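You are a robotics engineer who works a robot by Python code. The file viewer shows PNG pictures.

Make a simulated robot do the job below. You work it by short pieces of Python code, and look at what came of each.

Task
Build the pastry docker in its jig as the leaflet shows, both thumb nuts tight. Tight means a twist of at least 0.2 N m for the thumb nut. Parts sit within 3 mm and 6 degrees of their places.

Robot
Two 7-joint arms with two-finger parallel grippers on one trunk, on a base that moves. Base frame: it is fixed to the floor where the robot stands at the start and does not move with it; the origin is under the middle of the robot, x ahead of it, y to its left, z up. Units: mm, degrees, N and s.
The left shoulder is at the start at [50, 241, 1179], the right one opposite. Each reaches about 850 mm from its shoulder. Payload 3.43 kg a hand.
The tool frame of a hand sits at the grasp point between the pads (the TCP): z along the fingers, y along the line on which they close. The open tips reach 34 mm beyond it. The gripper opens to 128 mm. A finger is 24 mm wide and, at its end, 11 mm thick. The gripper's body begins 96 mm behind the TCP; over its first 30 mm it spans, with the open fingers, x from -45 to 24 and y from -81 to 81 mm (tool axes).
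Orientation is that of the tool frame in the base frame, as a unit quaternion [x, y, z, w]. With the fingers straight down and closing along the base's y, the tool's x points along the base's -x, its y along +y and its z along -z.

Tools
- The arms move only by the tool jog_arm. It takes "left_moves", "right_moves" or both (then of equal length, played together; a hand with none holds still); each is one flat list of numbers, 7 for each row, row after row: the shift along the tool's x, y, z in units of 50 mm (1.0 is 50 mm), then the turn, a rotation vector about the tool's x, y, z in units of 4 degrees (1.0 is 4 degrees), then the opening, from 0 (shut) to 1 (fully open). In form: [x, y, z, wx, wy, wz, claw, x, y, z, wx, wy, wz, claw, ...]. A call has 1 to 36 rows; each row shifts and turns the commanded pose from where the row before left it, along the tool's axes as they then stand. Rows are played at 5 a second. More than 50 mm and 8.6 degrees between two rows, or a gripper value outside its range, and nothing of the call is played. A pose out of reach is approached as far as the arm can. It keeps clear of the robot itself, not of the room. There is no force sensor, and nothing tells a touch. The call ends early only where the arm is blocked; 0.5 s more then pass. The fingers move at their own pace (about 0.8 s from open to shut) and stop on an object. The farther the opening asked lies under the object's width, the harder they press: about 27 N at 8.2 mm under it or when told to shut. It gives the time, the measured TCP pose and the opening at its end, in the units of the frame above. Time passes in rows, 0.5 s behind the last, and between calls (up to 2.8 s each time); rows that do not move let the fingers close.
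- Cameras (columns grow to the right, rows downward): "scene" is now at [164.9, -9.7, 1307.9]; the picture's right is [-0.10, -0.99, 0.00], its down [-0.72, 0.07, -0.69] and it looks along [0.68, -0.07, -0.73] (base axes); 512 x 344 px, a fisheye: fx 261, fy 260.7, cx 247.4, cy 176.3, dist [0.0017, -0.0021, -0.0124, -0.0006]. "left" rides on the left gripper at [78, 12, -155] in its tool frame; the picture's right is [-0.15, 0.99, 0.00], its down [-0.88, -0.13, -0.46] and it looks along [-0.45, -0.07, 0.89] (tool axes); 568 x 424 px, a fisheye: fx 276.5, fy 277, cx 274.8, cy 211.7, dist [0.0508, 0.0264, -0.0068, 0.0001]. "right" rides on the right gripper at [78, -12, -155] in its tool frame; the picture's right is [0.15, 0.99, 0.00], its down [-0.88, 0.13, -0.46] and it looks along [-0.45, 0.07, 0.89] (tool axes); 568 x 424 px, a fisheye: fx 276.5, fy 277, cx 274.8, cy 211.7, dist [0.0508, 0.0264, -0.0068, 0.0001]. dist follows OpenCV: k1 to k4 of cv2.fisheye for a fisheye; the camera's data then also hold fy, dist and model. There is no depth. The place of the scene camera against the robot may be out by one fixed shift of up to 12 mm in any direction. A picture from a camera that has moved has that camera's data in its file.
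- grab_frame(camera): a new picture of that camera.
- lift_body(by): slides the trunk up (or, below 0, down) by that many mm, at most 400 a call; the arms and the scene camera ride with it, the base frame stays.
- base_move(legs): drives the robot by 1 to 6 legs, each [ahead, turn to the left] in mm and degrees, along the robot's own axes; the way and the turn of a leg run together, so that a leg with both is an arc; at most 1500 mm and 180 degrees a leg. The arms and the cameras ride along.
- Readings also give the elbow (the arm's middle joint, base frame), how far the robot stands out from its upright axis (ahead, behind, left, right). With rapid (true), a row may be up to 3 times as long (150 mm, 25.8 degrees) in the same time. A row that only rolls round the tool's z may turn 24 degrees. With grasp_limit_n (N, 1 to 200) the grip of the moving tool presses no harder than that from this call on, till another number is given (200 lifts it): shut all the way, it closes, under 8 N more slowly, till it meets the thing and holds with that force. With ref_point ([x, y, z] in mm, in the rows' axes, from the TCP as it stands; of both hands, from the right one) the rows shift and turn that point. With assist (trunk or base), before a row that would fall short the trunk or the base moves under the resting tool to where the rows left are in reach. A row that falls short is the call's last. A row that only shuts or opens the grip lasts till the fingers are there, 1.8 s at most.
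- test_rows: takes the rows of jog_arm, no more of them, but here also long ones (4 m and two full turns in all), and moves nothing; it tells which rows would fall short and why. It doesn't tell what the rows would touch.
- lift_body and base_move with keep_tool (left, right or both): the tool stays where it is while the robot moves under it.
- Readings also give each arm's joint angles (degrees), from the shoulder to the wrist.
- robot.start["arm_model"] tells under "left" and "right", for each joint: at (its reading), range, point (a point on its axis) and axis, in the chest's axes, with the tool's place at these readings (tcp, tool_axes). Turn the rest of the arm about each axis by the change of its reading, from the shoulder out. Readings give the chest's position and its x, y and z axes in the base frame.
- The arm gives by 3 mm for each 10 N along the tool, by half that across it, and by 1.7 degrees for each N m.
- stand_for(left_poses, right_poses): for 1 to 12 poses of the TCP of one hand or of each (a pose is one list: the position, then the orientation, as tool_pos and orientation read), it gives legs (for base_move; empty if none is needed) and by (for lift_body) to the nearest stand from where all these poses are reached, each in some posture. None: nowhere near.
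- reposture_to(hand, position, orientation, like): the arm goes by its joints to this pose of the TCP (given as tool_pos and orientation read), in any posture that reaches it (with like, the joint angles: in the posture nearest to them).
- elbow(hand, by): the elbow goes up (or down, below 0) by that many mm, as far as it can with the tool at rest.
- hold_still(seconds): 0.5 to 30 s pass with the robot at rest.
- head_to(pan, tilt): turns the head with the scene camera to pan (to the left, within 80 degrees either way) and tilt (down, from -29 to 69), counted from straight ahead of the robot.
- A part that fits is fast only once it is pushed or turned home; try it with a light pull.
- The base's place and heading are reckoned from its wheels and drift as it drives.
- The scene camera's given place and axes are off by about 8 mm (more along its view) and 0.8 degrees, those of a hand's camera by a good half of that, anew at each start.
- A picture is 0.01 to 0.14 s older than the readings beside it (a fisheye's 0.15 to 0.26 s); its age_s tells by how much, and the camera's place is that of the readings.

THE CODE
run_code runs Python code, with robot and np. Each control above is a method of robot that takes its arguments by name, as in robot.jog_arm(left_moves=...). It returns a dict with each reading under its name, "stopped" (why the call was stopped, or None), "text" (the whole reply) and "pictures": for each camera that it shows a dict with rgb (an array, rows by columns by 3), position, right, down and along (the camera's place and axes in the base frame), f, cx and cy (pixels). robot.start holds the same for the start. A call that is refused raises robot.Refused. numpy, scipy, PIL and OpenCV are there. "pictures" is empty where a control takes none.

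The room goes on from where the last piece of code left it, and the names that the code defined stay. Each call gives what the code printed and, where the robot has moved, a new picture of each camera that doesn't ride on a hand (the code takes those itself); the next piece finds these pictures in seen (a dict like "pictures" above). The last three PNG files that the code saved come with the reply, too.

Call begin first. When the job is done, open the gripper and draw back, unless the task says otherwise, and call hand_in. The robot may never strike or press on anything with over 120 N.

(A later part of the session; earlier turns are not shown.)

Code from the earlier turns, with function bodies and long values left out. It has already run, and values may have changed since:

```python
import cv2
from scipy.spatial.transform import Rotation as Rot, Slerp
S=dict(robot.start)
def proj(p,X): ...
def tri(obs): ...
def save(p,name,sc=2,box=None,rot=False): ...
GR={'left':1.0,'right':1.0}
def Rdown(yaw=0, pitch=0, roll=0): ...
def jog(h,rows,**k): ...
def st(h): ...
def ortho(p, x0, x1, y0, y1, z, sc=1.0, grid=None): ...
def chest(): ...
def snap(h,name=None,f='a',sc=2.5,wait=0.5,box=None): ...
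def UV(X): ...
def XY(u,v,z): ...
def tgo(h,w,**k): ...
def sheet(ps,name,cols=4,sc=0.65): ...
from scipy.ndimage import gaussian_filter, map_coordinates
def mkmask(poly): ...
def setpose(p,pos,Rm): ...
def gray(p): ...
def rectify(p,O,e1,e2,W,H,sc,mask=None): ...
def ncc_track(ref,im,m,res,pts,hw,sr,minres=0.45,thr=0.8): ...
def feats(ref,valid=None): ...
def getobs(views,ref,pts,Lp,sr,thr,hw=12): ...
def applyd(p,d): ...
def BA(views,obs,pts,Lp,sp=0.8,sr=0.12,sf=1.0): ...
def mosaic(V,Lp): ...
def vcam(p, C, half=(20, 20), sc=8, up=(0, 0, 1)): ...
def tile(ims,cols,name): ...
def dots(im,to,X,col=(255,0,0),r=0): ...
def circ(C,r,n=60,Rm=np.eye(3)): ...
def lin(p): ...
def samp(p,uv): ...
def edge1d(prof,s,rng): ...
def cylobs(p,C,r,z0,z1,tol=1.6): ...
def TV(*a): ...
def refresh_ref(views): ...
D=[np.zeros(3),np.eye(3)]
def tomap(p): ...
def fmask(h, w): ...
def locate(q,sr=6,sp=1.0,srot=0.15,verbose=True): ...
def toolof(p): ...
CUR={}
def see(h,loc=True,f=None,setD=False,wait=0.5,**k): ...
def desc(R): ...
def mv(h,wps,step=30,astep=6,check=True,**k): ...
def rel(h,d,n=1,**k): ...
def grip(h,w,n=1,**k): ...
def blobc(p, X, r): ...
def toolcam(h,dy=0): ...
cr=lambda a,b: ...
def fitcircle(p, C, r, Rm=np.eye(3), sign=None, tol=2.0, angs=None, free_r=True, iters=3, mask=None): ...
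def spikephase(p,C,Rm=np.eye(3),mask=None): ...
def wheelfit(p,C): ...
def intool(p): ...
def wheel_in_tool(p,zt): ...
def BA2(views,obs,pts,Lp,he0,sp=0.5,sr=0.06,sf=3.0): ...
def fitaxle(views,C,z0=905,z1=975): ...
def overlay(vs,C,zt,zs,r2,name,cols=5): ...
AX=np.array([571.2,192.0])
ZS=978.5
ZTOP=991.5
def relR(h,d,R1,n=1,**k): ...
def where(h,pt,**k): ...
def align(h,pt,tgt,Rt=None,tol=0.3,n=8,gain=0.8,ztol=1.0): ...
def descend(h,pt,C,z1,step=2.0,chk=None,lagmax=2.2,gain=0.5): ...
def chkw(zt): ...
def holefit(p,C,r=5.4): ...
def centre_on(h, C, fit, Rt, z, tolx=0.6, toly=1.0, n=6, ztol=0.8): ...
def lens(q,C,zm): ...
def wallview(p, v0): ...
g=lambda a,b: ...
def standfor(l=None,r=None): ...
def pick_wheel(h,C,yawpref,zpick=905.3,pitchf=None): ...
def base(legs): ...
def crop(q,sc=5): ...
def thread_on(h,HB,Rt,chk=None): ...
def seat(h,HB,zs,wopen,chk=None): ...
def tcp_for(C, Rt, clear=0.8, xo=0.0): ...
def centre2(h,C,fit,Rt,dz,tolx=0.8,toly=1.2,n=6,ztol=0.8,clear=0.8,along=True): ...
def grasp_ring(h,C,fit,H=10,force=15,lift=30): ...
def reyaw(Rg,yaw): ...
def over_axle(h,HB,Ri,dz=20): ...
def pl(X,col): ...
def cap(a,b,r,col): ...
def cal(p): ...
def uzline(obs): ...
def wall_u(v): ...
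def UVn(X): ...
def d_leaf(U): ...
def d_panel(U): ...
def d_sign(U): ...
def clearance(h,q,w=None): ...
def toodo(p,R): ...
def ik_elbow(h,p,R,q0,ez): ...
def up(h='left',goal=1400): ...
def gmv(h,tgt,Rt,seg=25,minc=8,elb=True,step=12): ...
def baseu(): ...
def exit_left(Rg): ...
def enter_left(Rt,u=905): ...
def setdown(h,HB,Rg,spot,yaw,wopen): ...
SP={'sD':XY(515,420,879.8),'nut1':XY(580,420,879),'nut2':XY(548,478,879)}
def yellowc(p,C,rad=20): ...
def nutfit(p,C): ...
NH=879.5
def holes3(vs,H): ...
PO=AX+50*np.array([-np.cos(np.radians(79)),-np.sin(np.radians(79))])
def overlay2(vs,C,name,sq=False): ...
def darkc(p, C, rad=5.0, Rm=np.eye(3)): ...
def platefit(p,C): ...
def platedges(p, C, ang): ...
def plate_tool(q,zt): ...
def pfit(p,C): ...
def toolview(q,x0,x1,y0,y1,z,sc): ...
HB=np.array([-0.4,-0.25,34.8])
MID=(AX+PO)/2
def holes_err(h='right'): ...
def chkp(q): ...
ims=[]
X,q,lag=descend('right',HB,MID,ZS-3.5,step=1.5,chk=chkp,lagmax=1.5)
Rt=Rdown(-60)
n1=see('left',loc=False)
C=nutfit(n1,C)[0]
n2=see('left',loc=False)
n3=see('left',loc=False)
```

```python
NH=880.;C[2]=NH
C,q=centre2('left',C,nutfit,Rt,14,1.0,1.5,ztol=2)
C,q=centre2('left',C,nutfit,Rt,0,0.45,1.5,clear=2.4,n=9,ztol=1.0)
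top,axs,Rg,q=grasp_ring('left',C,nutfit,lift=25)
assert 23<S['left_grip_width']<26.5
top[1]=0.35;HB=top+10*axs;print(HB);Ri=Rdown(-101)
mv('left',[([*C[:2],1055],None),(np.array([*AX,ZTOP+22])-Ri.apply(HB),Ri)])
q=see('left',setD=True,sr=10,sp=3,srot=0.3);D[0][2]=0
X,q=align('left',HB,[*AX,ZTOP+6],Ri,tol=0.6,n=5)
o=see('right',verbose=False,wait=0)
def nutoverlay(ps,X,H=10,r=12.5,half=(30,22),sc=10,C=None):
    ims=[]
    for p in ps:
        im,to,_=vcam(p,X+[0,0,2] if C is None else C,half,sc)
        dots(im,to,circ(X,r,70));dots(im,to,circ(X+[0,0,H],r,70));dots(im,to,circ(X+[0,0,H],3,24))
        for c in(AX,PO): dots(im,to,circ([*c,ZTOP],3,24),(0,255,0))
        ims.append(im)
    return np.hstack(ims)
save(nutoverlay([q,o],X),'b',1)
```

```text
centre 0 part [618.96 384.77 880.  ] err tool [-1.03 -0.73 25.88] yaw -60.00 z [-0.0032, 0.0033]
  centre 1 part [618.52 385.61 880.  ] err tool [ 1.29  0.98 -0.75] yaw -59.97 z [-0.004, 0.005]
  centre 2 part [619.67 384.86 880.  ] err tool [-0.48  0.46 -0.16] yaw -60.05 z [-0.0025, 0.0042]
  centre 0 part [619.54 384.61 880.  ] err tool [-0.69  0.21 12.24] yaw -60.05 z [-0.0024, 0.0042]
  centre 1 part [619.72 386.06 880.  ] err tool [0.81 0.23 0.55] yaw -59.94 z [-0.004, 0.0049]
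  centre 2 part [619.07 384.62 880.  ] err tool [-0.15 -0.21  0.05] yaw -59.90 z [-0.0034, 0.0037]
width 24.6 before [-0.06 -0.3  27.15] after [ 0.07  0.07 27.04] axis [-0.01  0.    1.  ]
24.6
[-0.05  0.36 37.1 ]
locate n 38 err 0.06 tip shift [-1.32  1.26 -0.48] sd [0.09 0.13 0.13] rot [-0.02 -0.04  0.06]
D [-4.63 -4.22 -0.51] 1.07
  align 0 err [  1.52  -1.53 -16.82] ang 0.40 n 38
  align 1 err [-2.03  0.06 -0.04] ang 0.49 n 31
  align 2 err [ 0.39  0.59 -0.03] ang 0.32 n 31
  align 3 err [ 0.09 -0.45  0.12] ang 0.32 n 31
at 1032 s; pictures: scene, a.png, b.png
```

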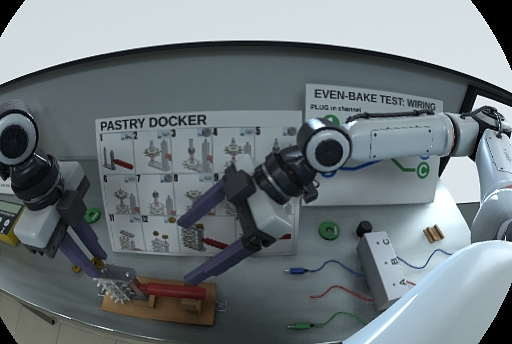

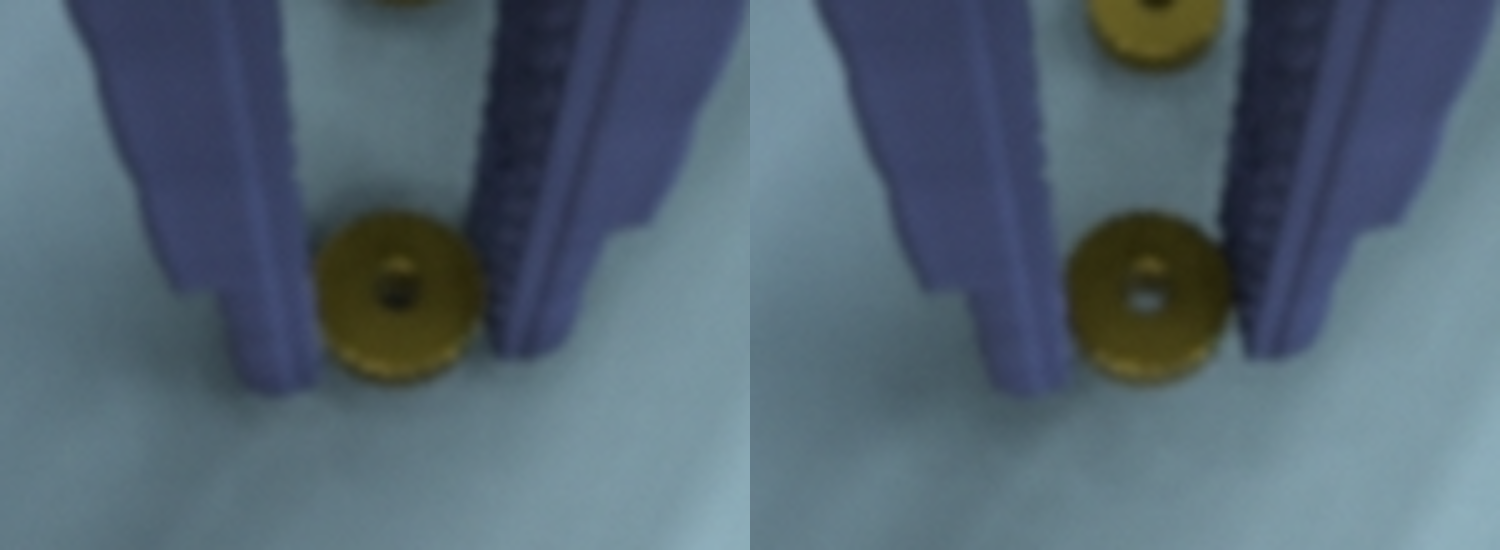

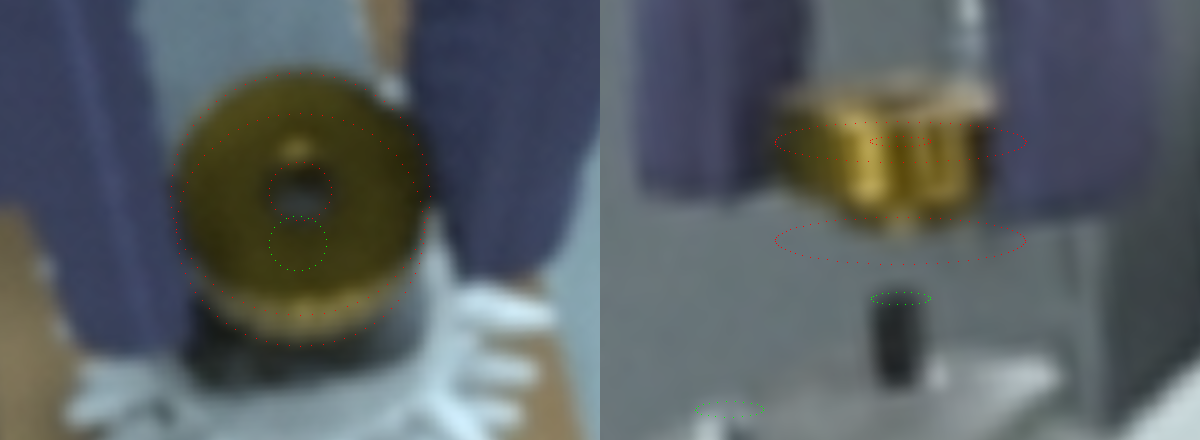

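```python
def nutov(ps,Tp,half=(22,17),sc=14,hh=8.5,H=12.2):
    ims=[]
    for p in ps:
        im,to,_=vcam(p,Tp-[0,0,7],half,sc)
        dots(im,to,circ(Tp,12.5,70));dots(im,to,circ(Tp-[0,0,hh],12.5,70),(255,0,255));dots(im,to,circ(Tp,3,24));dots(im,to,circ(Tp-[0,0,H],6,40),(0,255,255))
        for c in(AX,PO): dots(im,to,circ([*c,ZTOP],3,24),(0,255,0))
        ims.append(im)
    return np.hstack(ims)
tp,tR=CUR['left'];pt=intool(q)
def farrim(q,zt):
    pt=intool(q);c,r,e=fitcircle(pt,[(27-zt)*.385,0.3,zt],12.5,angs=np.arange(115,246,4.),tol=2,free_r=False);return c,e
for z_ in(22,23,24): print(farrim(q,z_))
rows=[]
for z_ in(23,24):
    c,_=farrim(q,z_);rows.append(nutov([q,o],tp+tR.apply(c)))
save(np.vstack(rows),'a',1)
```

```text
(array([ 2.13,  0.33, 22.  ]), np.float64(0.17155933630207784))
(array([ 1.67,  0.26, 23.  ]), np.float64(0.15775623659477353))
(array([ 1.21,  0.18, 24.  ]), np.float64(0.1627217738040038))
at 1032 s; pictures: a.png
```

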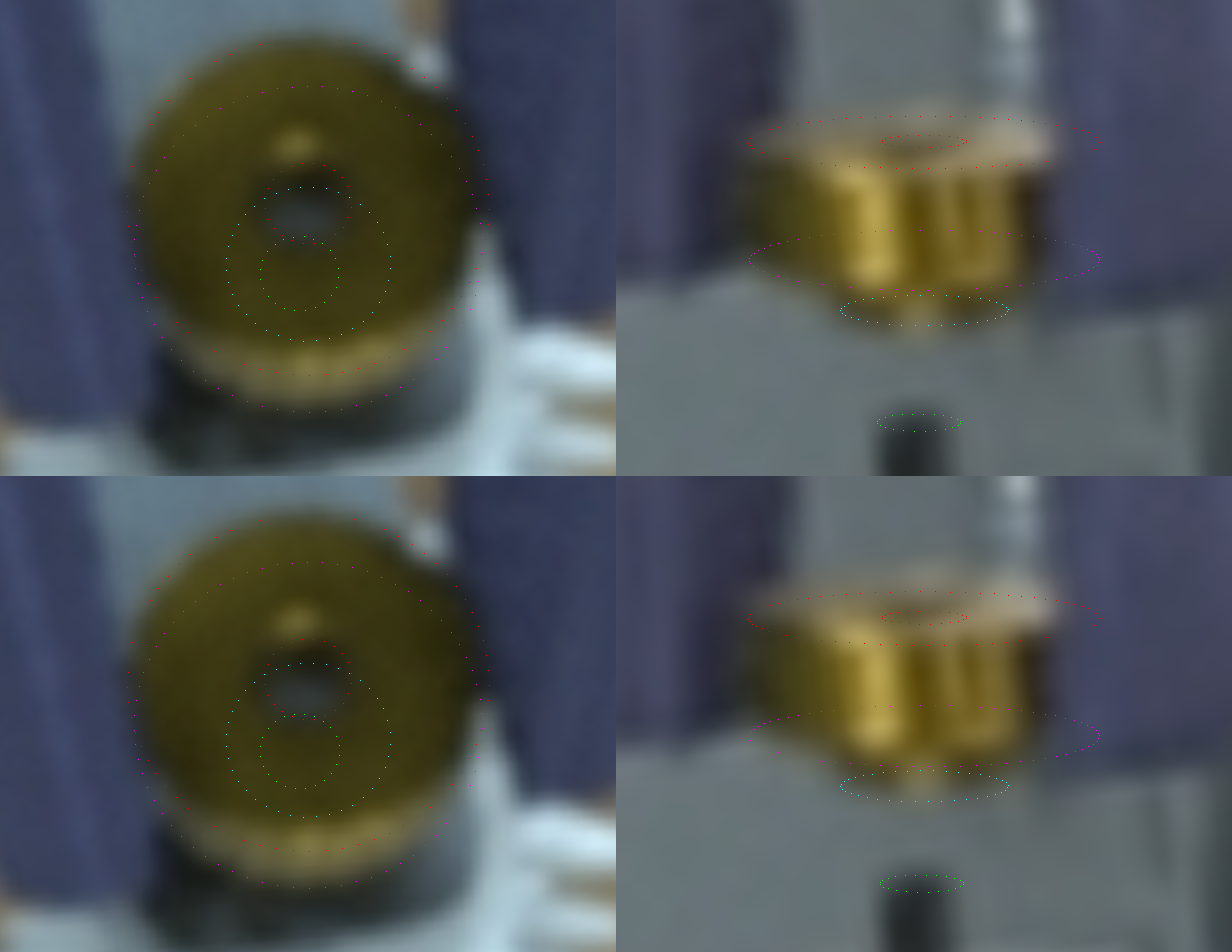

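```python
HB=np.array([1.67,0.26,36.]);NH=884.
mv('left',[(CUR['left'][0]+[0,0,22],None),(XY(548,430,1055),Rdown(-70))])
a,q=setdown('left',HB-[0,0,0],Rdown(-60),SP['nut2'],-60,34)
def nutfit2(p,C):
    C1,r1=yellowc(p,C);d=C1[:2]-p['position'][:2];a0=np.degrees(np.arctan2(d[1],d[0]))
    c,r,e=fitcircle(p,C1,12.5,angs=a0+np.arange(-70,71,4.),tol=2.5,free_r=False);return c,e
def pick_nut(h,C,Rt):
    C=np.array([C[0],C[1],NH])
    C,q=centre_on(h,C,nutfit2,Rt,922,1.0,1.5,ztol=2)
    C,q=centre_on(h,C,nutfit2,Rt,908.5,0.4,1.5,n=10,ztol=1.2)
    top,axs,Rg,q=grasp_ring(h,C,nutfit2,lift=25)
    assert 23<S[h+'_grip_width']<26.5
    return top,q
top,q=pick_nut('left',SP['nut2'],Rdown(-60));print(top,farrim(q,top[2]))
HB=farrim(q,top[2])[0]+[0,0,13]
mv('left',[([*CUR['left'][0][:2],1055],None),(np.array([*AX,ZTOP+22])-Ri.apply(HB),Ri)])
q=see('left')
X,q=align('left',HB,[*AX,ZTOP+5],Ri,tol=0.6,n=5)
o=see('right',verbose=False,wait=0);tp,tR=CUR['left'];c=farrim(q,top[2])[0];print(c)
save(nutov([q,o],tp+tR.apply(c),hh=9,H=13),'b',1)
```

```text
above [ 0.21 -1.45  2.55]
down [-0.38 -2.01  2.06]
  centre 0 part [615.63 384.63 884.  ] err tool [2.21 0.94] dz -42.53 yaw -60.21 z [-0.0009, 0.0036]
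  centre 1 part [615.86 384.23 884.  ] err tool [-0.13  0.09] dz -0.26 yaw -60.15 z [-0.001, 0.0032]
  centre 0 part [615.97 384.1  884.  ] err tool [-0.34  0.03] dz -13.86 yaw -60.16 z [-0.0012, 0.0031]
  centre 1 part [615.47 383.55 884.  ] err tool [-0.11 -0.42] dz -0.95 yaw -60.09 z [-0.0011, 0.0033]
width 24.6 before [-0.35 -0.37 25.44] after [-0.17  0.28 25.33] axis [-0. -0.  1.]
24.6
[-0.26  0.28 25.39] (array([-0.1 ,  0.37, 25.39]), np.float64(0.09857365586812941))
locate n 37 err 0.06 tip shift [ 0.54 -0.19 -0.14] sd [0.09 0.12 0.11] rot [-0.06 -0.01  0.02]
  align 0 err [ -2.49  -1.23 -17.91] ang 0.49 n 37
  align 1 err [ 0.36 -0.23  0.07] ang 0.25 n 31
[-0.11  0.46 25.39]
at 1055 s; pictures: scene, a.png, b.png
```

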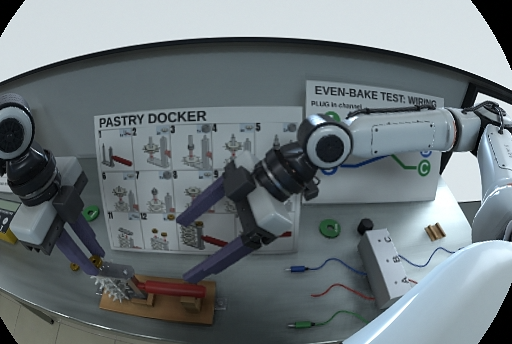

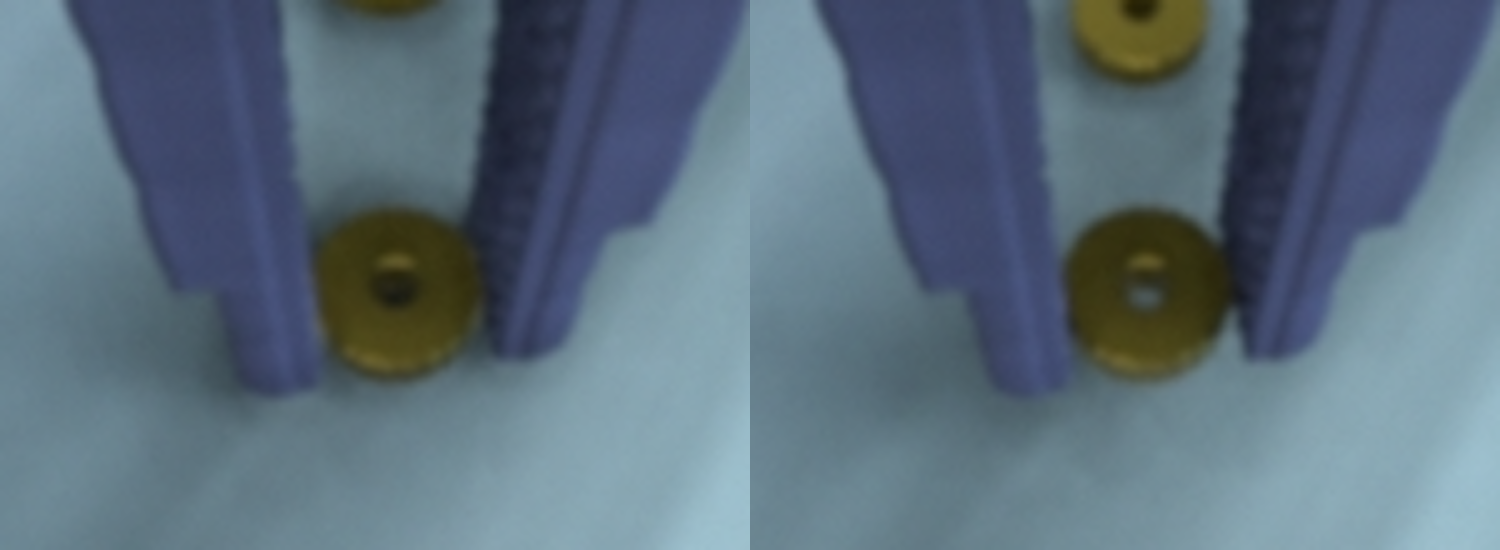

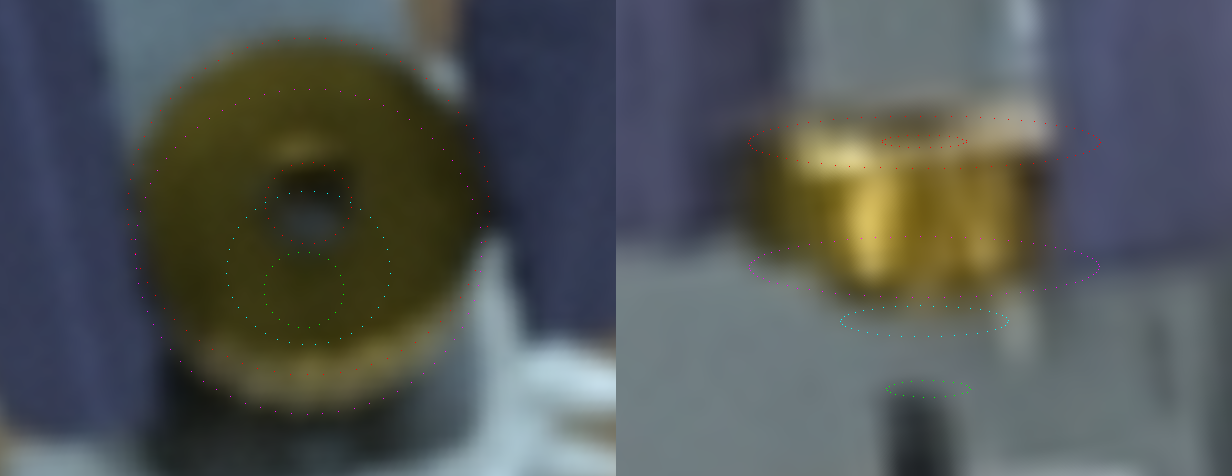

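```python
HB=np.array([0.2,0.4,37.6])
def roll(h,deg,dz=0.0,step=15,**k):
    # deg>0: clockwise from above (tightening); dz>0: along the fingers (down)
    n=max(1,int(np.ceil(abs(deg)/step)));r=jog(h,[[0,0,dz/50/n,0,0,deg/4/n,GR[h]]]*n,**k)
    p,R=CUR[h];CUR[h]=(p+R.apply([0,0,dz]),R*Rot.from_euler('z',deg,degrees=True));return r
rel('left',[0,0,4]);roll('left',-196);st('left')
R0=Rdown(95)
X,q=align('left',HB,[*AX,ZTOP+2],R0,tol=0.35,n=12)
def obs(C=None,half=(24,17),sc=9):
    o=see('right',verbose=False,wait=0);im,to,_=vcam(o,[*(AX if C is None else C),990],half,sc)
    for c in(AX,PO): dots(im,to,circ([*c,ZTOP],3,24),(0,255,0))
    return im
ims=[obs()]
def chko(q): ims.append(obs());return ''
X,q,lag=descend('left',HB,AX,ZTOP-4,step=1.2,chk=chko,lagmax=1.5)
tile(ims,3,'a');st('left')
```

```text
left pos [ 576.8  185.  1039.4] x [0.064, -0.998, -0.001] z [0.004, 0.002, -1.0] w 24.6 q [110.1, 18.3, -105.2, 96.0, 108.0, -80.0, 143.6] elb [369.7, 395.9, 1321.8] t 1058.8
  align 0 err [ 0.7   1.6  -9.01] ang 0.42 n 34
  align 1 err [ 0.45 -0.92  0.17] ang 0.28 n 32
  align 2 err [0.74 1.16 0.05] ang 0.29 n 33
  align 3 err [-0.4   0.17  0.22] ang 0.29 n 33
  align 4 err [-0.37  0.27  0.24] ang 0.27 n 33
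  align 5 err [0.62 0.06 0.39] ang 0.26 n 33
  align 6 err [-0.46  0.16  0.39] ang 0.28 n 33
  align 7 err [-0.44  0.19  0.43] ang 0.27 n 33
  align 8 err [0.57 0.02 0.58] ang 0.27 n 33
  align 9 err [-0.51  0.04  0.67] ang 0.28 n 33
  align 10 err [ 0.53 -0.02  0.81] ang 0.27 n 33
  align 11 err [ 0.48 -0.05  0.76] ang 0.28 n 33
  cmd 991.5 at [  0.49  -0.25 991.61] n 33  24.6
  cmd 990.3 at [  0.34  -0.63 991.12] n 33  24.6
  cmd 989.1 at [  0.26  -0.69 990.85] n 33  24.6
LAG
left pos [ 578.1  186.3 1025. ] x [0.072, -0.997, 0.007] z [0.002, -0.007, -1.0] w 24.6 q [108.4, 18.7, -105.7, 96.0, 106.9, -78.8, 143.6] elb [371.2, 398.5, 1312.8] t 1072.2
at 1072 s; pictures: scene, a.png
```

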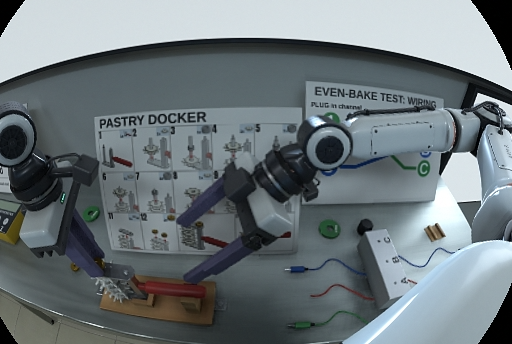

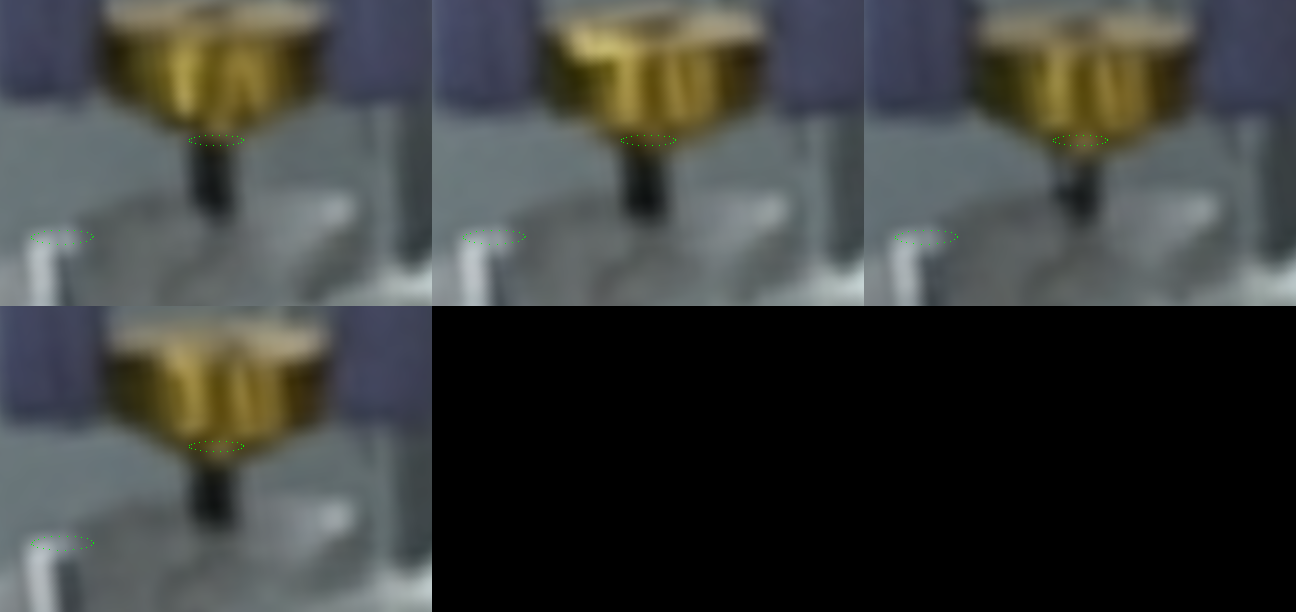

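```python
rel('left',[-0.1,0.5,0]);zc=989.1
ims=[]
for i in range(5):
    roll('left',60,dz=0.17,step=12);zc-=0.17
    X,q=where('left',HB);print(i,desc(CUR['left'][1]),'cmd %.2f'%zc,X-[*AX,0],q.get('n'),S['left_grip_width'],S['left_joint angles'][6],farrim(q,24.6)[0])
    ims.append(obs())
tile(ims,3,'a')
```

```text
0 yaw 34.78 z [0.0031, -0.0062] cmd 988.93 [ -0.37   1.23 989.33] 34 24.6 84.2 [ 0.45  0.32 24.6 ]
1 yaw -25.45 z [-0.0008, -0.0026] cmd 988.76 [ -1.43   1.44 987.28] 0 24.6 24.5 [ 0.45  0.38 24.6 ]
2 yaw -85.29 z [0.0016, -0.0095] cmd 988.59 [  0.56   1.68 988.72] 22 24.6 -35.0 [ 0.39  0.47 24.6 ]
3 yaw -145.43 z [-0.0026, -0.008] cmd 988.42 [  0.94   1.48 988.59] 44 24.6 -95.0 [-0.05  0.39 24.6 ]
4 yaw 154.88 z [-0.0031, -0.0047] cmd 988.25 [ -0.07   0.42 987.28] 8 24.5 -154.3 [-0.02  0.59 24.6 ]
at 1082 s; pictures: scene, a.png
```

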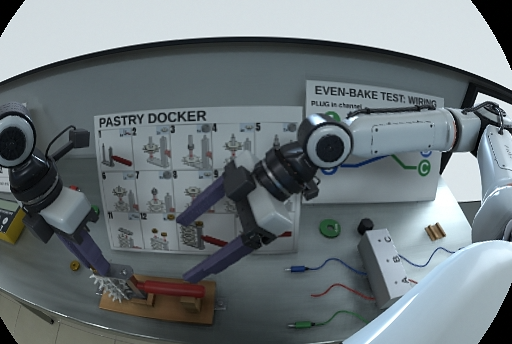

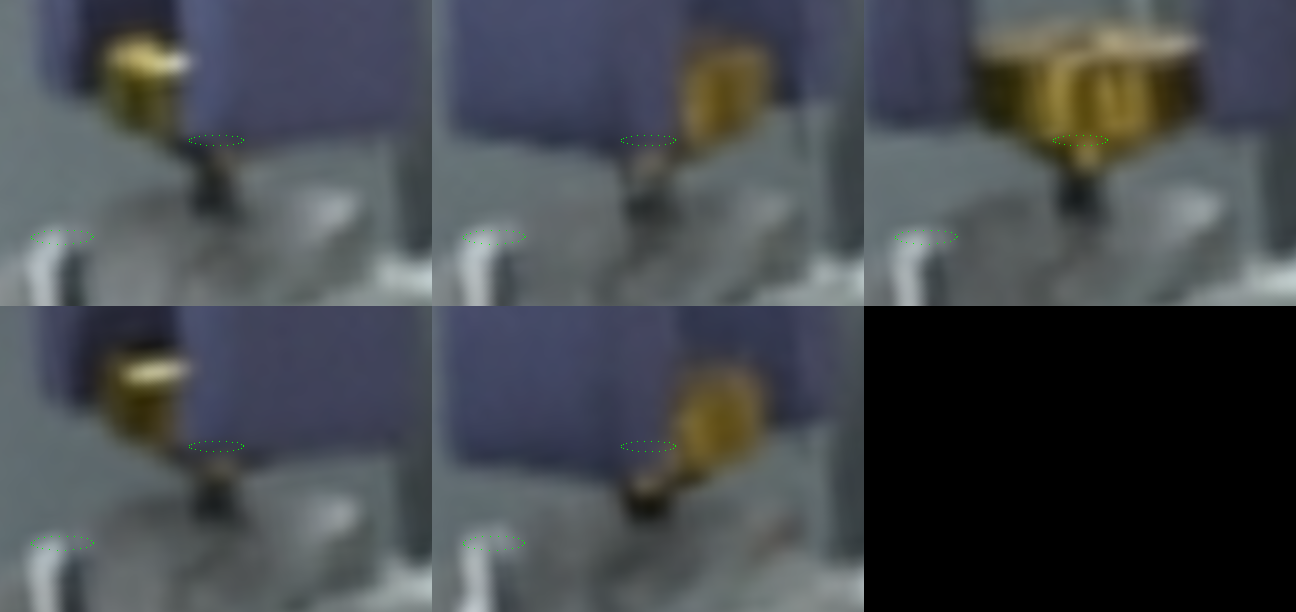

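```python
print(grip('left',34,4));a=obs()
roll('left',-300,step=20);st('left')
X,q=where('left',HB);print(X-[*AX,0],desc(CUR['left'][1]),q['n'])
o=see('right',verbose=False,wait=0)
def nutz(o,C,zg):
    # top of nut from observer overlay candidates
    return None
tp,tR=CUR['left']
for zb in(986,987,988,989): print(zb,nutfit2(q,[*AX,zb+13])[0]-[*AX,0])
save(np.vstack([nutov([q,o],np.array([*AX,zb+13.]),hh=9,H=13) for zb in(987.5,)]),'a',1)
```

```text
34.5
left pos [ 577.4  188.1 1026.2] x [0.071, -0.998, 0.001] z [0.001, -0.001, -1.0] w 34.5 q [107.7, 18.9, -105.2, 96.1, 105.9, -79.2, 143.9] elb [373.8, 401.2, 1313.4] t 1087.0
[  0.58   1.44 989.31] yaw 95.17 z [0.0003, -0.0008] 32
986 [  0.11  -0.2  999.  ]
987 [   0.06   -0.66 1000.  ]
988 [   0.02   -1.11 1001.  ]
989 [  -0.03   -1.56 1002.  ]
at 1087 s; pictures: scene, a.png
```

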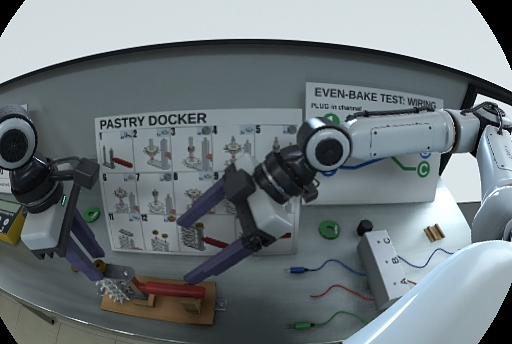

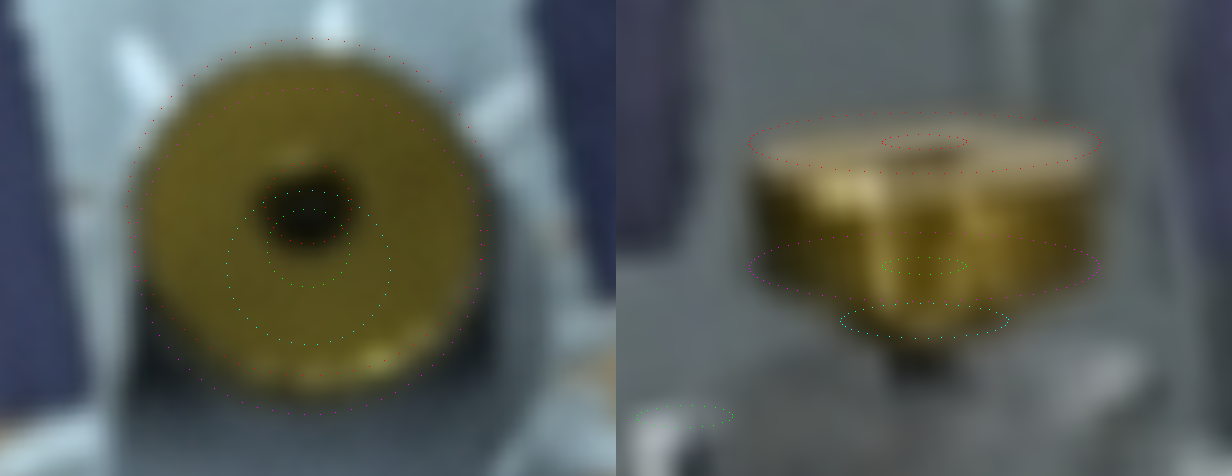

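```python
def nut_chroma(o,C,zc):
    im,to,_=vcam(o,[*C,zc],(14,14),8);a=im.astype(float);return (a[...,0]-a[...,2])/(a.sum(2)+30),im
def nut_top(o,C,zg):
    ch,im=nut_chroma(o,C,zg);pr=gaussian_filter(ch[:,56:168].mean(1),2);g=np.gradient(pr);i=np.argmax(g[:140]);zz=14-i/8
    d=np.array([*C,zg])-o['position'];el=np.arctan2(-d[2],np.hypot(*d[:2]))
    j=np.argmin(g[140:])+140
    lum=gaussian_filter(im.astype(float).mean(2)[:,np.r_[28:56,168:196]].mean(1),2);k=np.argmin(np.gradient(lum)[90:160])+90
    return zg+(zz-12.5*np.sin(el))/np.cos(el), zg+((14-k/8)+9.0*np.sin(el))/np.cos(el)
def own_top(q,C,zg):
    c=nutfit2(q,[*C,zg])[0];d=c[:2]-q['position'][:2];L=np.linalg.norm(d);d/=L
    return zg+((c[:2]-C)@d)/(L/(q['position'][2]-zg))
def measure(C,zg):
    X,q=where('left',HB);o=see('right',verbose=False,wait=0);a=nut_top(o,C,zg);b=own_top(q,C,zg)
    print('NUT TOP observer %.2f %.2f own %.2f'%(*a,b),'hand',X-[*C,0],desc(CUR['left'][1]));return a,b,o,q
_=measure(AX,999.7)
X,q=align('left',HB,[*AX,986.7],R0,tol=0.55,n=6,ztol=0.6)
print(grip('left',0,4,grasp_limit_n=15));X,q=where('left',HB);print(X-[*AX,0],farrim(q,24.6)[0])
rel('left',[0,0,2.5]);X,q=where('left',HB);print('pull 2.5',X-[*AX,0],farrim(q,24.6)[0])
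rel('left',[0,0,-2.8]);X,q=where('left',HB);print('back',X-[*AX,0],farrim(q,24.6)[0])
```

```text
NUT TOP observer 994.05 998.51 own 998.24 hand [  0.45   1.45 989.25] yaw 95.10 z [0.0004, -0.0007]
  align 0 err [-0.51 -1.46 -2.59] ang 0.11 n 32
  align 1 err [ 0.83 -0.51  0.04] ang 0.07 n 32
  align 2 err [0.11 1.03 0.13] ang 0.11 n 33
  align 3 err [0.14 1.04 0.17] ang 0.09 n 33
  align 4 err [-0.2  -0.57  0.11] ang 0.09 n 32
  align 5 err [-0.16 -0.54  0.07] ang 0.08 n 32
23.4
[  0.11   0.41 986.92] [ 0.99  0.37 24.6 ]
pull 2.5 [  0.21   0.4  988.75] [ 1.    0.36 24.6 ]
back [  0.6    0.31 986.64] [ 1.02  0.38 24.6 ]
at 1098 s; pictures: scene
```

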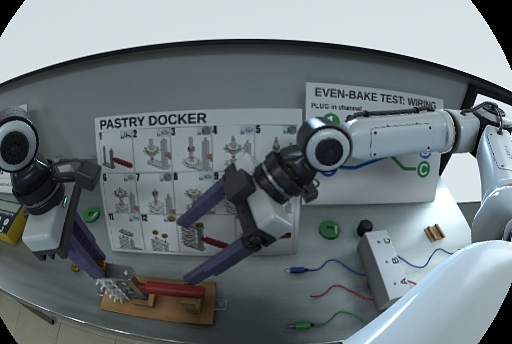

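```python
def stroke(C,press=1.0,deg=300,feed=1.0,chunks=5,force=None,show=True):
    X,q=where('left',HB,wait=0);y0=np.degrees(np.arctan2(-CUR['left'][1].as_matrix()[0,1],CUR['left'][1].as_matrix()[1,1]));j0=S['left_joint angles'][6];zc=X[2]-press
    if press: rel('left',[0,0,-press])
    d=deg/chunks
    for i in range(chunks):
        r=roll('left',d,dz=feed*d/360,step=12);zc-=feed*d/360
        X,q=where('left',HB);m=CUR['left'][1].as_matrix();y=np.degrees(np.arctan2(-m[0,1],m[1,1]));lagy=((y-(y0-d*(i+1)))+180)%360-180
        if show: print('  turn',d*(i+1),'yaw lag %.2f'%lagy,'cmd z %.2f'%zc,X-[*C,0],q.get('n'),'w',S['left_grip_width'],farrim(q,24.6)[0][:2])
        if r['stopped']: return d*(i+1)
    return deg
def rewind(C,zg):
    grip('left',34,4);j=S['left_joint angles'][6];roll('left',j-144,step=20);return measure(C,zg)
stroke(AX,press=2.0);a,b,o,q=rewind(AX,998)
save(nutov([q,o],np.array([*AX,b]),hh=9,H=13),'a',1)
```

```text
turn 60.0 yaw lag -0.11 cmd z 984.47 [ -0.07   0.83 986.22] 33 w 23.4 [1.13 0.31]
  turn 120.0 yaw lag -0.30 cmd z 984.31 [ -0.35   1.19 985.83] 0 w 23.4 [1.04 0.42]
  turn 180.0 yaw lag -0.46 cmd z 984.14 [  0.72   0.53 985.41] 22 w 23.4 [1.05 0.09]
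  turn 240.0 yaw lag -0.42 cmd z 983.97 [  0.74   0.28 985.19] 44 w 23.4 [0.65 0.62]
  turn 300.0 yaw lag -0.26 cmd z 983.81 [ -0.02   0.44 985.54] 8 w 23.4 [0.62 0.25]
NUT TOP observer 993.43 998.25 own 998.40 hand [  0.42   0.86 984.33] yaw 93.47 z [-0.0018, -0.0009]
at 1114 s; pictures: scene, a.png
```

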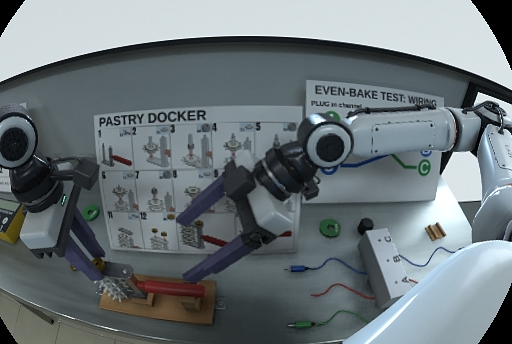

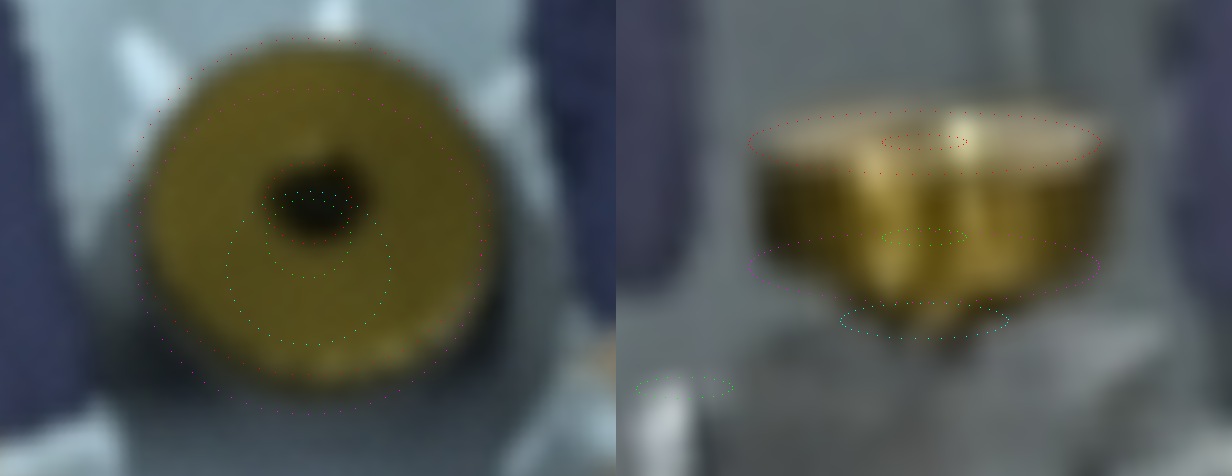

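```python
def side(o,C,zt_):
    im,to,_=vcam(o,[*C,989],(20,16),9)
    dots(im,to,circ([*C,zt_],12.5,70));dots(im,to,circ([*C,zt_-9],12.5,70),(255,0,255));dots(im,to,circ([*C,981.8],6,30),(0,255,255));cv2.putText(im,'%.1f'%zt_,(4,16),0,.55,(255,255,0),1);return im
def cycle(C,zb,press=1.0,force=15,**k):
    X,q=align('left',HB,[*C,zb],R0,tol=0.7,n=4,ztol=0.7)
    w=grip('left',0,4,grasp_limit_n=force);X,q=where('left',HB);print(' closed',w,X-[*C,0],farrim(q,24.6)[0])
    stroke(C,press=press,**k);X,_=where('left',HB,wait=0)
    return rewind(C,zb+12.2)
ims=[side(o,AX,998.6)];zb=985.6
for i in range(2):
    a,b,o,q=cycle(AX,zb);zb-=0.83;ims.append(side(o,AX,zb+13))
tile(ims,3,'a')
```

```text
align 0 err [-0.37 -0.85  1.29] ang 1.57 n 33
  align 1 err [-0.26  0.16  0.25] ang 0.10 n 32
 closed 24.8 [  0.46  -0.18 985.29] [ 0.3   0.38 24.6 ]
  turn 60.0 yaw lag -0.22 cmd z 984.12 [ -0.49   0.66 984.91] 31 w 24.8 [0.42 0.38]
  turn 120.0 yaw lag 0.14 cmd z 983.96 [ -2.06  -0.37 984.92] 0 w 24.8 [0.29 0.65]
  turn 180.0 yaw lag -0.22 cmd z 983.79 [  0.01   0.76 984.09] 22 w 24.8 [0.31 0.61]
  turn 240.0 yaw lag 0.00 cmd z 983.62 [  0.72   0.56 983.99] 44 w 24.8 [-0.16  0.56]
  turn 300.0 yaw lag -0.09 cmd z 983.46 [  0.46   0.13 984.21] 8 w 24.8 [-0.24  0.4 ]
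NUT TOP observer 992.58 997.42 own 997.26 hand [  0.22   0.06 984.87] yaw 92.90 z [0.0004, 0.003]
  align 0 err [-0.13 -0.01 -0.04] ang 2.22 n 34
  align 1 err [-0.16 -0.1  -0.07] ang 0.12 n 32
 closed 24.7 [  0.23  -0.02 984.86] [ 0.62  0.3  24.6 ]
  turn 60.0 yaw lag -0.30 cmd z 983.69 [ -0.47   0.72 984.23] 30 w 24.7 [0.7  0.39]
  turn 120.0 yaw lag -0.15 cmd z 983.52 [ -0.64   0.71 984.96] 0 w 24.7 [0.55 0.71]
  turn 180.0 yaw lag -0.20 cmd z 983.36 [  0.32   0.54 983.34] 22 w 24.2 [0.62 0.2 ]
  turn 240.0 yaw lag -0.09 cmd z 983.19 [  0.54   0.54 983.29] 44 w 24.2 [-0.01  0.44]
  turn 300.0 yaw lag -0.10 cmd z 983.02 [  0.5    0.22 983.4 ] 8 w 24.2 [-0.09  0.39]
NUT TOP observer 991.98 996.86 own 996.46 hand [  0.13  -0.29 983.33] yaw 93.07 z [0.0006, -0.0025]
at 1152 s; pictures: scene, a.png
```

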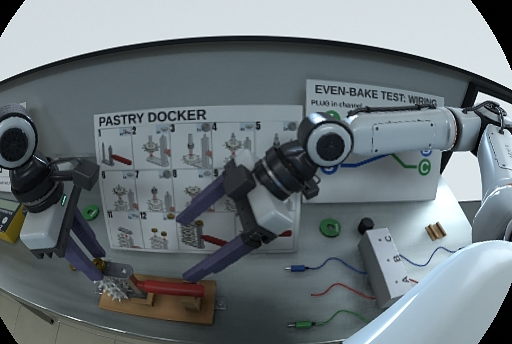

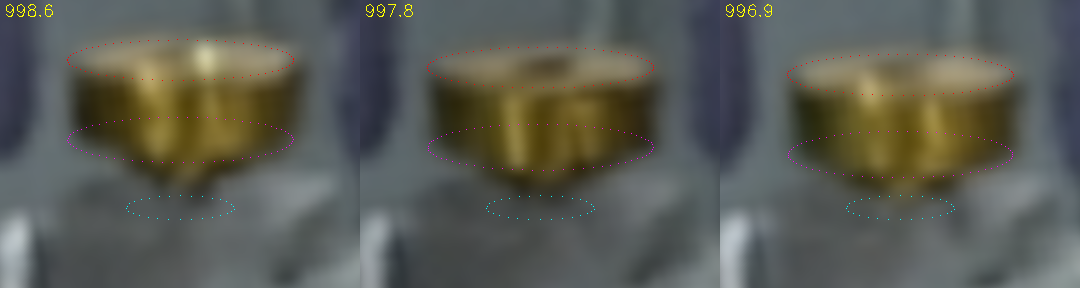

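```python
def yawof(R): m=R.as_matrix();return np.degrees(np.arctan2(-m[0,1],m[1,1]))
def stroke(C,press=1.0,deg=300,feed=1.0,chunks=10,stoplag=0.33,show=True):
    X,q=where('left',HB,wait=0);y0=yawof(CUR['left'][1]);zc=X[2]-press;L=[]
    if press: rel('left',[0,0,-press])
    d=deg/chunks
    for i in range(chunks):
        r=roll('left',d,dz=feed*d/360,step=10);zc-=feed*d/360
        X,q=where('left',HB);lagy=((yawof(CUR['left'][1])-(y0-d*(i+1)))+180)%360-180;L.append(lagy)
        if show: print('  turn',d*(i+1),'yaw lag %.2f'%lagy,'cmd z %.2f'%zc,X-[*C,0],q.get('n'),'w',S['left_grip_width'])
        if r['stopped'] or (lagy>stoplag and len(L)>1 and L[-2]>stoplag) or lagy>1.2: print('  RESIST at',d*(i+1));break
    print('  lags',np.round(L,2),'z',X[2].round(2));return L
def rewind(C,zg):
    grip('left',34,4);j=S['left_joint angles'][6];roll('left',j-145.7,step=20);return measure(C,zg)
def cycle(C,zb,press=0.8,force=15,**k):
    X,q=align('left',HB,[*C,zb],R0,tol=0.7,n=4,ztol=0.7)
    w=grip('left',0,4,grasp_limit_n=force);X,q=where('left',HB);print(' closed',w,X-[*C,0],farrim(q,24.6)[0])
    L=stroke(C,press=press,**k)
    return L,rewind(C,zb+12.2)
ims=[side(o,AX,996.9)];zb=983.8
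for i in range(3):
    L,(a,b,o,q)=cycle(AX,zb,show=False);zb-=0.083*len(L);ims.append(side(o,AX,zb+13.1))
    if len(L)<10: break
tile(ims,4,'a')
```

```text
align 0 err [-0.05  0.35  0.56] ang 1.97 n 33
  align 1 err [0.95 0.17 0.56] ang 0.13 n 32
  align 2 err [-0.33 -0.79  0.48] ang 0.16 n 32
  align 3 err [-0.08  0.36  0.55] ang 0.13 n 32
 closed 23.1 [  0.3   -0.44 983.7 ] [-0.06  0.24 24.6 ]
  lags [-0.05 -0.17 -0.07 -0.04 -0.07 -0.12 -0.31 -0.31 -0.11 -0.03] z 982.6
NUT TOP observer 990.72 995.79 own 995.66 hand [  0.74  -0.11 983.38] yaw 94.32 z [-0.0011, -0.0036]
  align 0 err [-0.7   0.08 -0.26] ang 0.80 n 33
  align 1 err [-0.74 -0.07 -0.19] ang 0.17 n 32
  align 2 err [ 0.27 -0.29 -0.14] ang 0.16 n 32
 closed 24.6 [ -0.05  -0.05 983.17] [ 0.36  0.41 24.6 ]
  lags [-0.19 -0.03 -0.29 -0.41 -0.03 -0.21 -0.35 -0.13 -0.34 -0.37] z 981.6
NUT TOP observer 989.73 995.49 own 994.77 hand [ -0.43  -0.83 982.4 ] yaw 94.70 z [0.0015, 0.0072]
  align 0 err [ 0.51  0.89 -0.15] ang 0.56 n 33
  align 1 err [ 0.28 -0.03 -0.14] ang 0.40 n 32
 closed 24.3 [ -0.51   0.08 982.34] [ 0.43  0.39 24.6 ]
  lags [-0.08  0.01  0.03 -0.2  -0.25 -0.07 -0.15 -0.16 -0.23 -0.5 ] z 981.46
NUT TOP observer 989.13 994.42 own 994.87 hand [ -0.77  -0.22 981.54] yaw 95.01 z [0.0002, -0.0064]
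at 1228 s; pictures: scene, a.png
```

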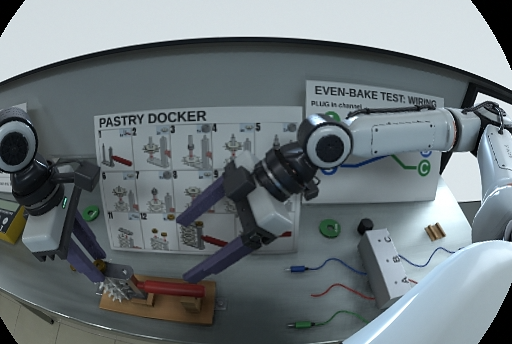

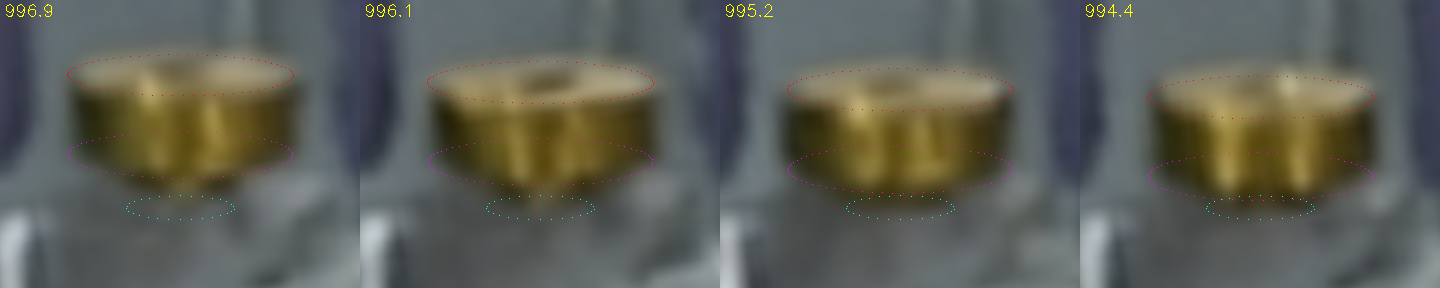

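```python
oprev=o;qprev=q
L,(a,b,o,q)=cycle(AX,981.6,press=0.5,show=True)
tile([side(oprev,AX,994.7),side(o,AX,994.7)],2,'a')
```

```text
align 0 err [0.88 0.06 0.14] ang 0.38 n 32
  align 1 err [-0.19  0.14  0.16] ang 0.41 n 32
 closed 24.2 [  0.15  -0.26 981.36] [-0.13  0.28 24.6 ]
  turn 30.0 yaw lag 0.03 cmd z 980.78 [ -0.03   0.47 980.5 ] 39 w 23.6
  turn 60.0 yaw lag 0.02 cmd z 980.69 [  0.15   0.84 980.55] 29 w 24.7
  turn 90.0 yaw lag 0.28 cmd z 980.61 [  0.07   0.75 980.3 ] 14 w 24.2
  turn 120.0 yaw lag -0.16 cmd z 980.53 [  0.4    1.26 979.37] 0 w 24.0
  turn 150.0 yaw lag -0.09 cmd z 980.44 [ -0.32   2.3  980.47] 5 w 24.4
  turn 180.0 yaw lag 0.13 cmd z 980.36 [  0.63   1.89 980.18] 21 w 23.6
  turn 210.0 yaw lag -0.01 cmd z 980.28 [  0.98   1.97 980.44] 42 w 24.4
  turn 240.0 yaw lag 0.07 cmd z 980.19 [  1.98   1.28 980.51] 44 w 24.7
  turn 270.0 yaw lag -0.03 cmd z 980.11 [  1.87   0.57 980.2 ] 24 w 23.8
  turn 300.0 yaw lag -0.39 cmd z 980.03 [  1.23  -0.21 980.39] 8 w 24.1
  lags [ 0.03  0.02  0.28 -0.16 -0.09  0.13 -0.01  0.07 -0.03 -0.39] z 980.39
NUT TOP observer 989.08 994.28 own 994.88 hand [  0.48   0.6  981.11] yaw 94.97 z [0.0004, -0.0001]
at 1254 s; pictures: scene, a.png
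```

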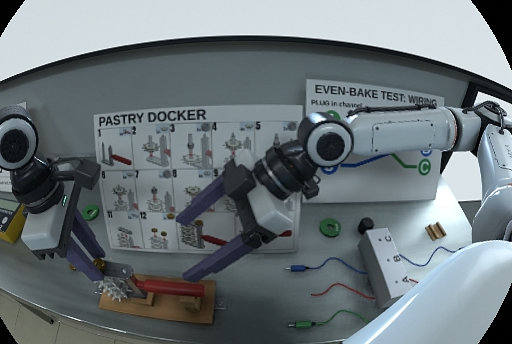

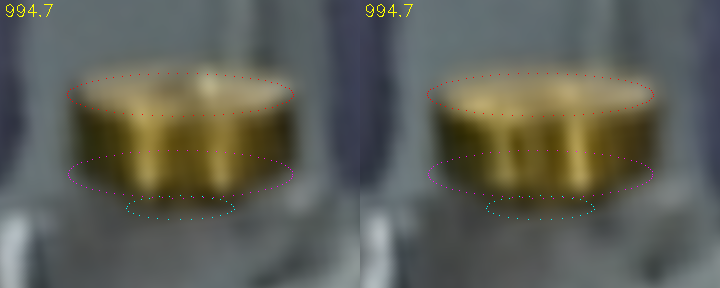

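```python
def lagrun(C,n=10,d=3.0):
    X,q=where('left',HB,wait=0);y0=yawof(CUR['left'][1]);j0=S['left_joint angles'][6];L=[];W=[];J=[];XX=[]
    for i in range(n):
        roll('left',d);X,q=where('left',HB,wait=0);L.append(yawof(CUR['left'][1])-(y0-d*(i+1)));W.append(S['left_grip_width']);J.append(S['left_joint angles'][6]-(j0-d*(i+1)));XX.append(X-[*C,0])
    print(' yaw lag',np.round(L,2),'mean last',np.mean(L[3:]).round(2),'\n j7 lag',np.round(J,1),'\n w',W,'\n pos',XX[-1]);return L
X,q=align('left',HB,[*AX,981.2],R0,tol=0.6,n=5,ztol=0.7)
roll('left',3);see('left',verbose=False)
print('free');L0=lagrun(AX,8)
roll('left',-27);roll('left',3);X,q=where('left',HB);print(X-[*AX,0],desc(CUR['left'][1]))
print(grip('left',0,5,grasp_limit_n=200));X,q=where('left',HB);print(X-[*AX,0],desc(CUR['left'][1]))
print('gripped');L1=lagrun(AX,14)
```

```text
align 0 err [-0.2  -0.44  0.16] ang 0.13 n 32
free
 yaw lag [1.   0.14 0.51 1.37 0.3  0.19 0.07 1.51] mean last 0.69 
 j7 lag [0.3 0.3 0.3 0.2 0.7 0.7 0.6 0.6] 
 w [34.2, 34.2, 34.2, 34.2, 34.2, 34.2, 34.2, 34.2] 
 pos [  0.09   0.91 981.15]
[ -0.13   0.26 981.45] yaw 92.13 z [-0.0008, 0.0009]
23.7
[ -0.07   0.43 981.38] yaw 92.17 z [-0.0016, 0.0011]
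gripped
 yaw lag [ 2.17  2.71  1.36  2.3   2.33  0.42  0.47  1.23  0.59  0.65  0.31  0.2   1.6  -0.16] mean last 0.9 
 j7 lag [0.2 0.2 0.1 0.4 0.6 0.4 0.4 0.3 0.5 0.4 0.3 0.3 0.1 0.2] 
 w [23.7, 23.7, 23.7, 23.8, 24.2, 24.3, 24.8, 24.5, 24.5, 24.5, 24.2, 24.1, 24.1, 23.9] 
 pos [ -0.11   0.69 980.58]
at 1271 s; pictures: scene
```

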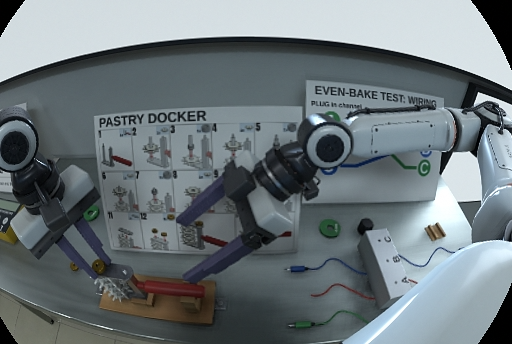

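```python
def lagrun(C,n=10,d=3.0):
    X,q=where('left',HB);y0=yawof(CUR['left'][1]);j0=S['left_joint angles'][6];L=[];W=[];J=[];XX=[]
    for i in range(n):
        roll('left',d);X,q=where('left',HB,wait=0.7);L.append(yawof(CUR['left'][1])-(y0-d*(i+1)));W.append(S['left_grip_width']);J.append(S['left_joint angles'][6]-(j0-d*(i+1)));XX.append(X-[*C,0])
    print(' start yaw %.2f'%y0,'yaw lag',np.round(L,2),'mean last',np.mean(L[3:]).round(2),'\n j7 lag',np.round(J,1),'\n w',W,'\n pos',XX[-1]);return L
X,q=where('left',HB,wait=1);print('held under load',desc(CUR['left'][1]),S['left_joint angles'][6])
grip('left',34,4);X,q=where('left',HB,wait=1);print('released',desc(CUR['left'][1]),S['left_joint angles'][6])
roll('left',-51);roll('left',3)
print('free');L0=lagrun(AX,12)
roll('left',-39);roll('left',3);X,q=where('left',HB);print(X-[*AX,0],desc(CUR['left'][1]))
print(grip('left',0,5,grasp_limit_n=200))
print('gripped');L1=lagrun(AX,12)
X,q=where('left',HB,wait=1);print('held under load',desc(CUR['left'][1]),S['left_joint angles'][6])
grip('left',34,4);X,q=where('left',HB,wait=1);print('released',desc(CUR['left'][1]),S['left_joint angles'][6])
```

```text
held under load yaw 49.94 z [0.0016, -0.005] 99.2
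released yaw 49.93 z [0.0026, -0.0053] 99.4
free
 start yaw 97.98 yaw lag [-0.1  -0.14 -0.23  0.06  0.05  0.04  0.07  0.05  0.05  0.07  0.05  0.03] mean last 0.05 
 j7 lag [ 0.  -0.3 -0.3  0.   0.1  0.3  0.3  0.3  0.3  0.4  0.6  0.4] 
 w [33.9, 33.9, 33.9, 33.9, 33.9, 33.9, 33.9, 33.9, 33.9, 33.9, 33.9, 33.9] 
 pos [ -0.97   0.91 980.59]
[  0.3    0.04 981.35] yaw 97.87 z [-0.0012, 0.0001]
24.0
gripped
 start yaw 97.88 yaw lag [-0.02 -0.12  0.24  0.44  0.21  0.39  0.55  0.3   0.53  0.33  0.54  0.45] mean last 0.42 
 j7 lag [0.1 0.2 0.2 0.4 0.6 0.6 0.8 0.5 0.6 0.5 0.9 0.7] 
 w [23.9, 23.2, 23.0, 23.0, 23.0, 23.0, 23.0, 23.0, 23.0, 23.0, 23.0, 23.0] 
 pos [  0.95   0.98 981.17]
held under load yaw 62.24 z [-0.0025, -0.007] 111.1
released yaw 61.75 z [-0.0011, -0.0069] 110.7
at 1313 s; pictures: scene
```

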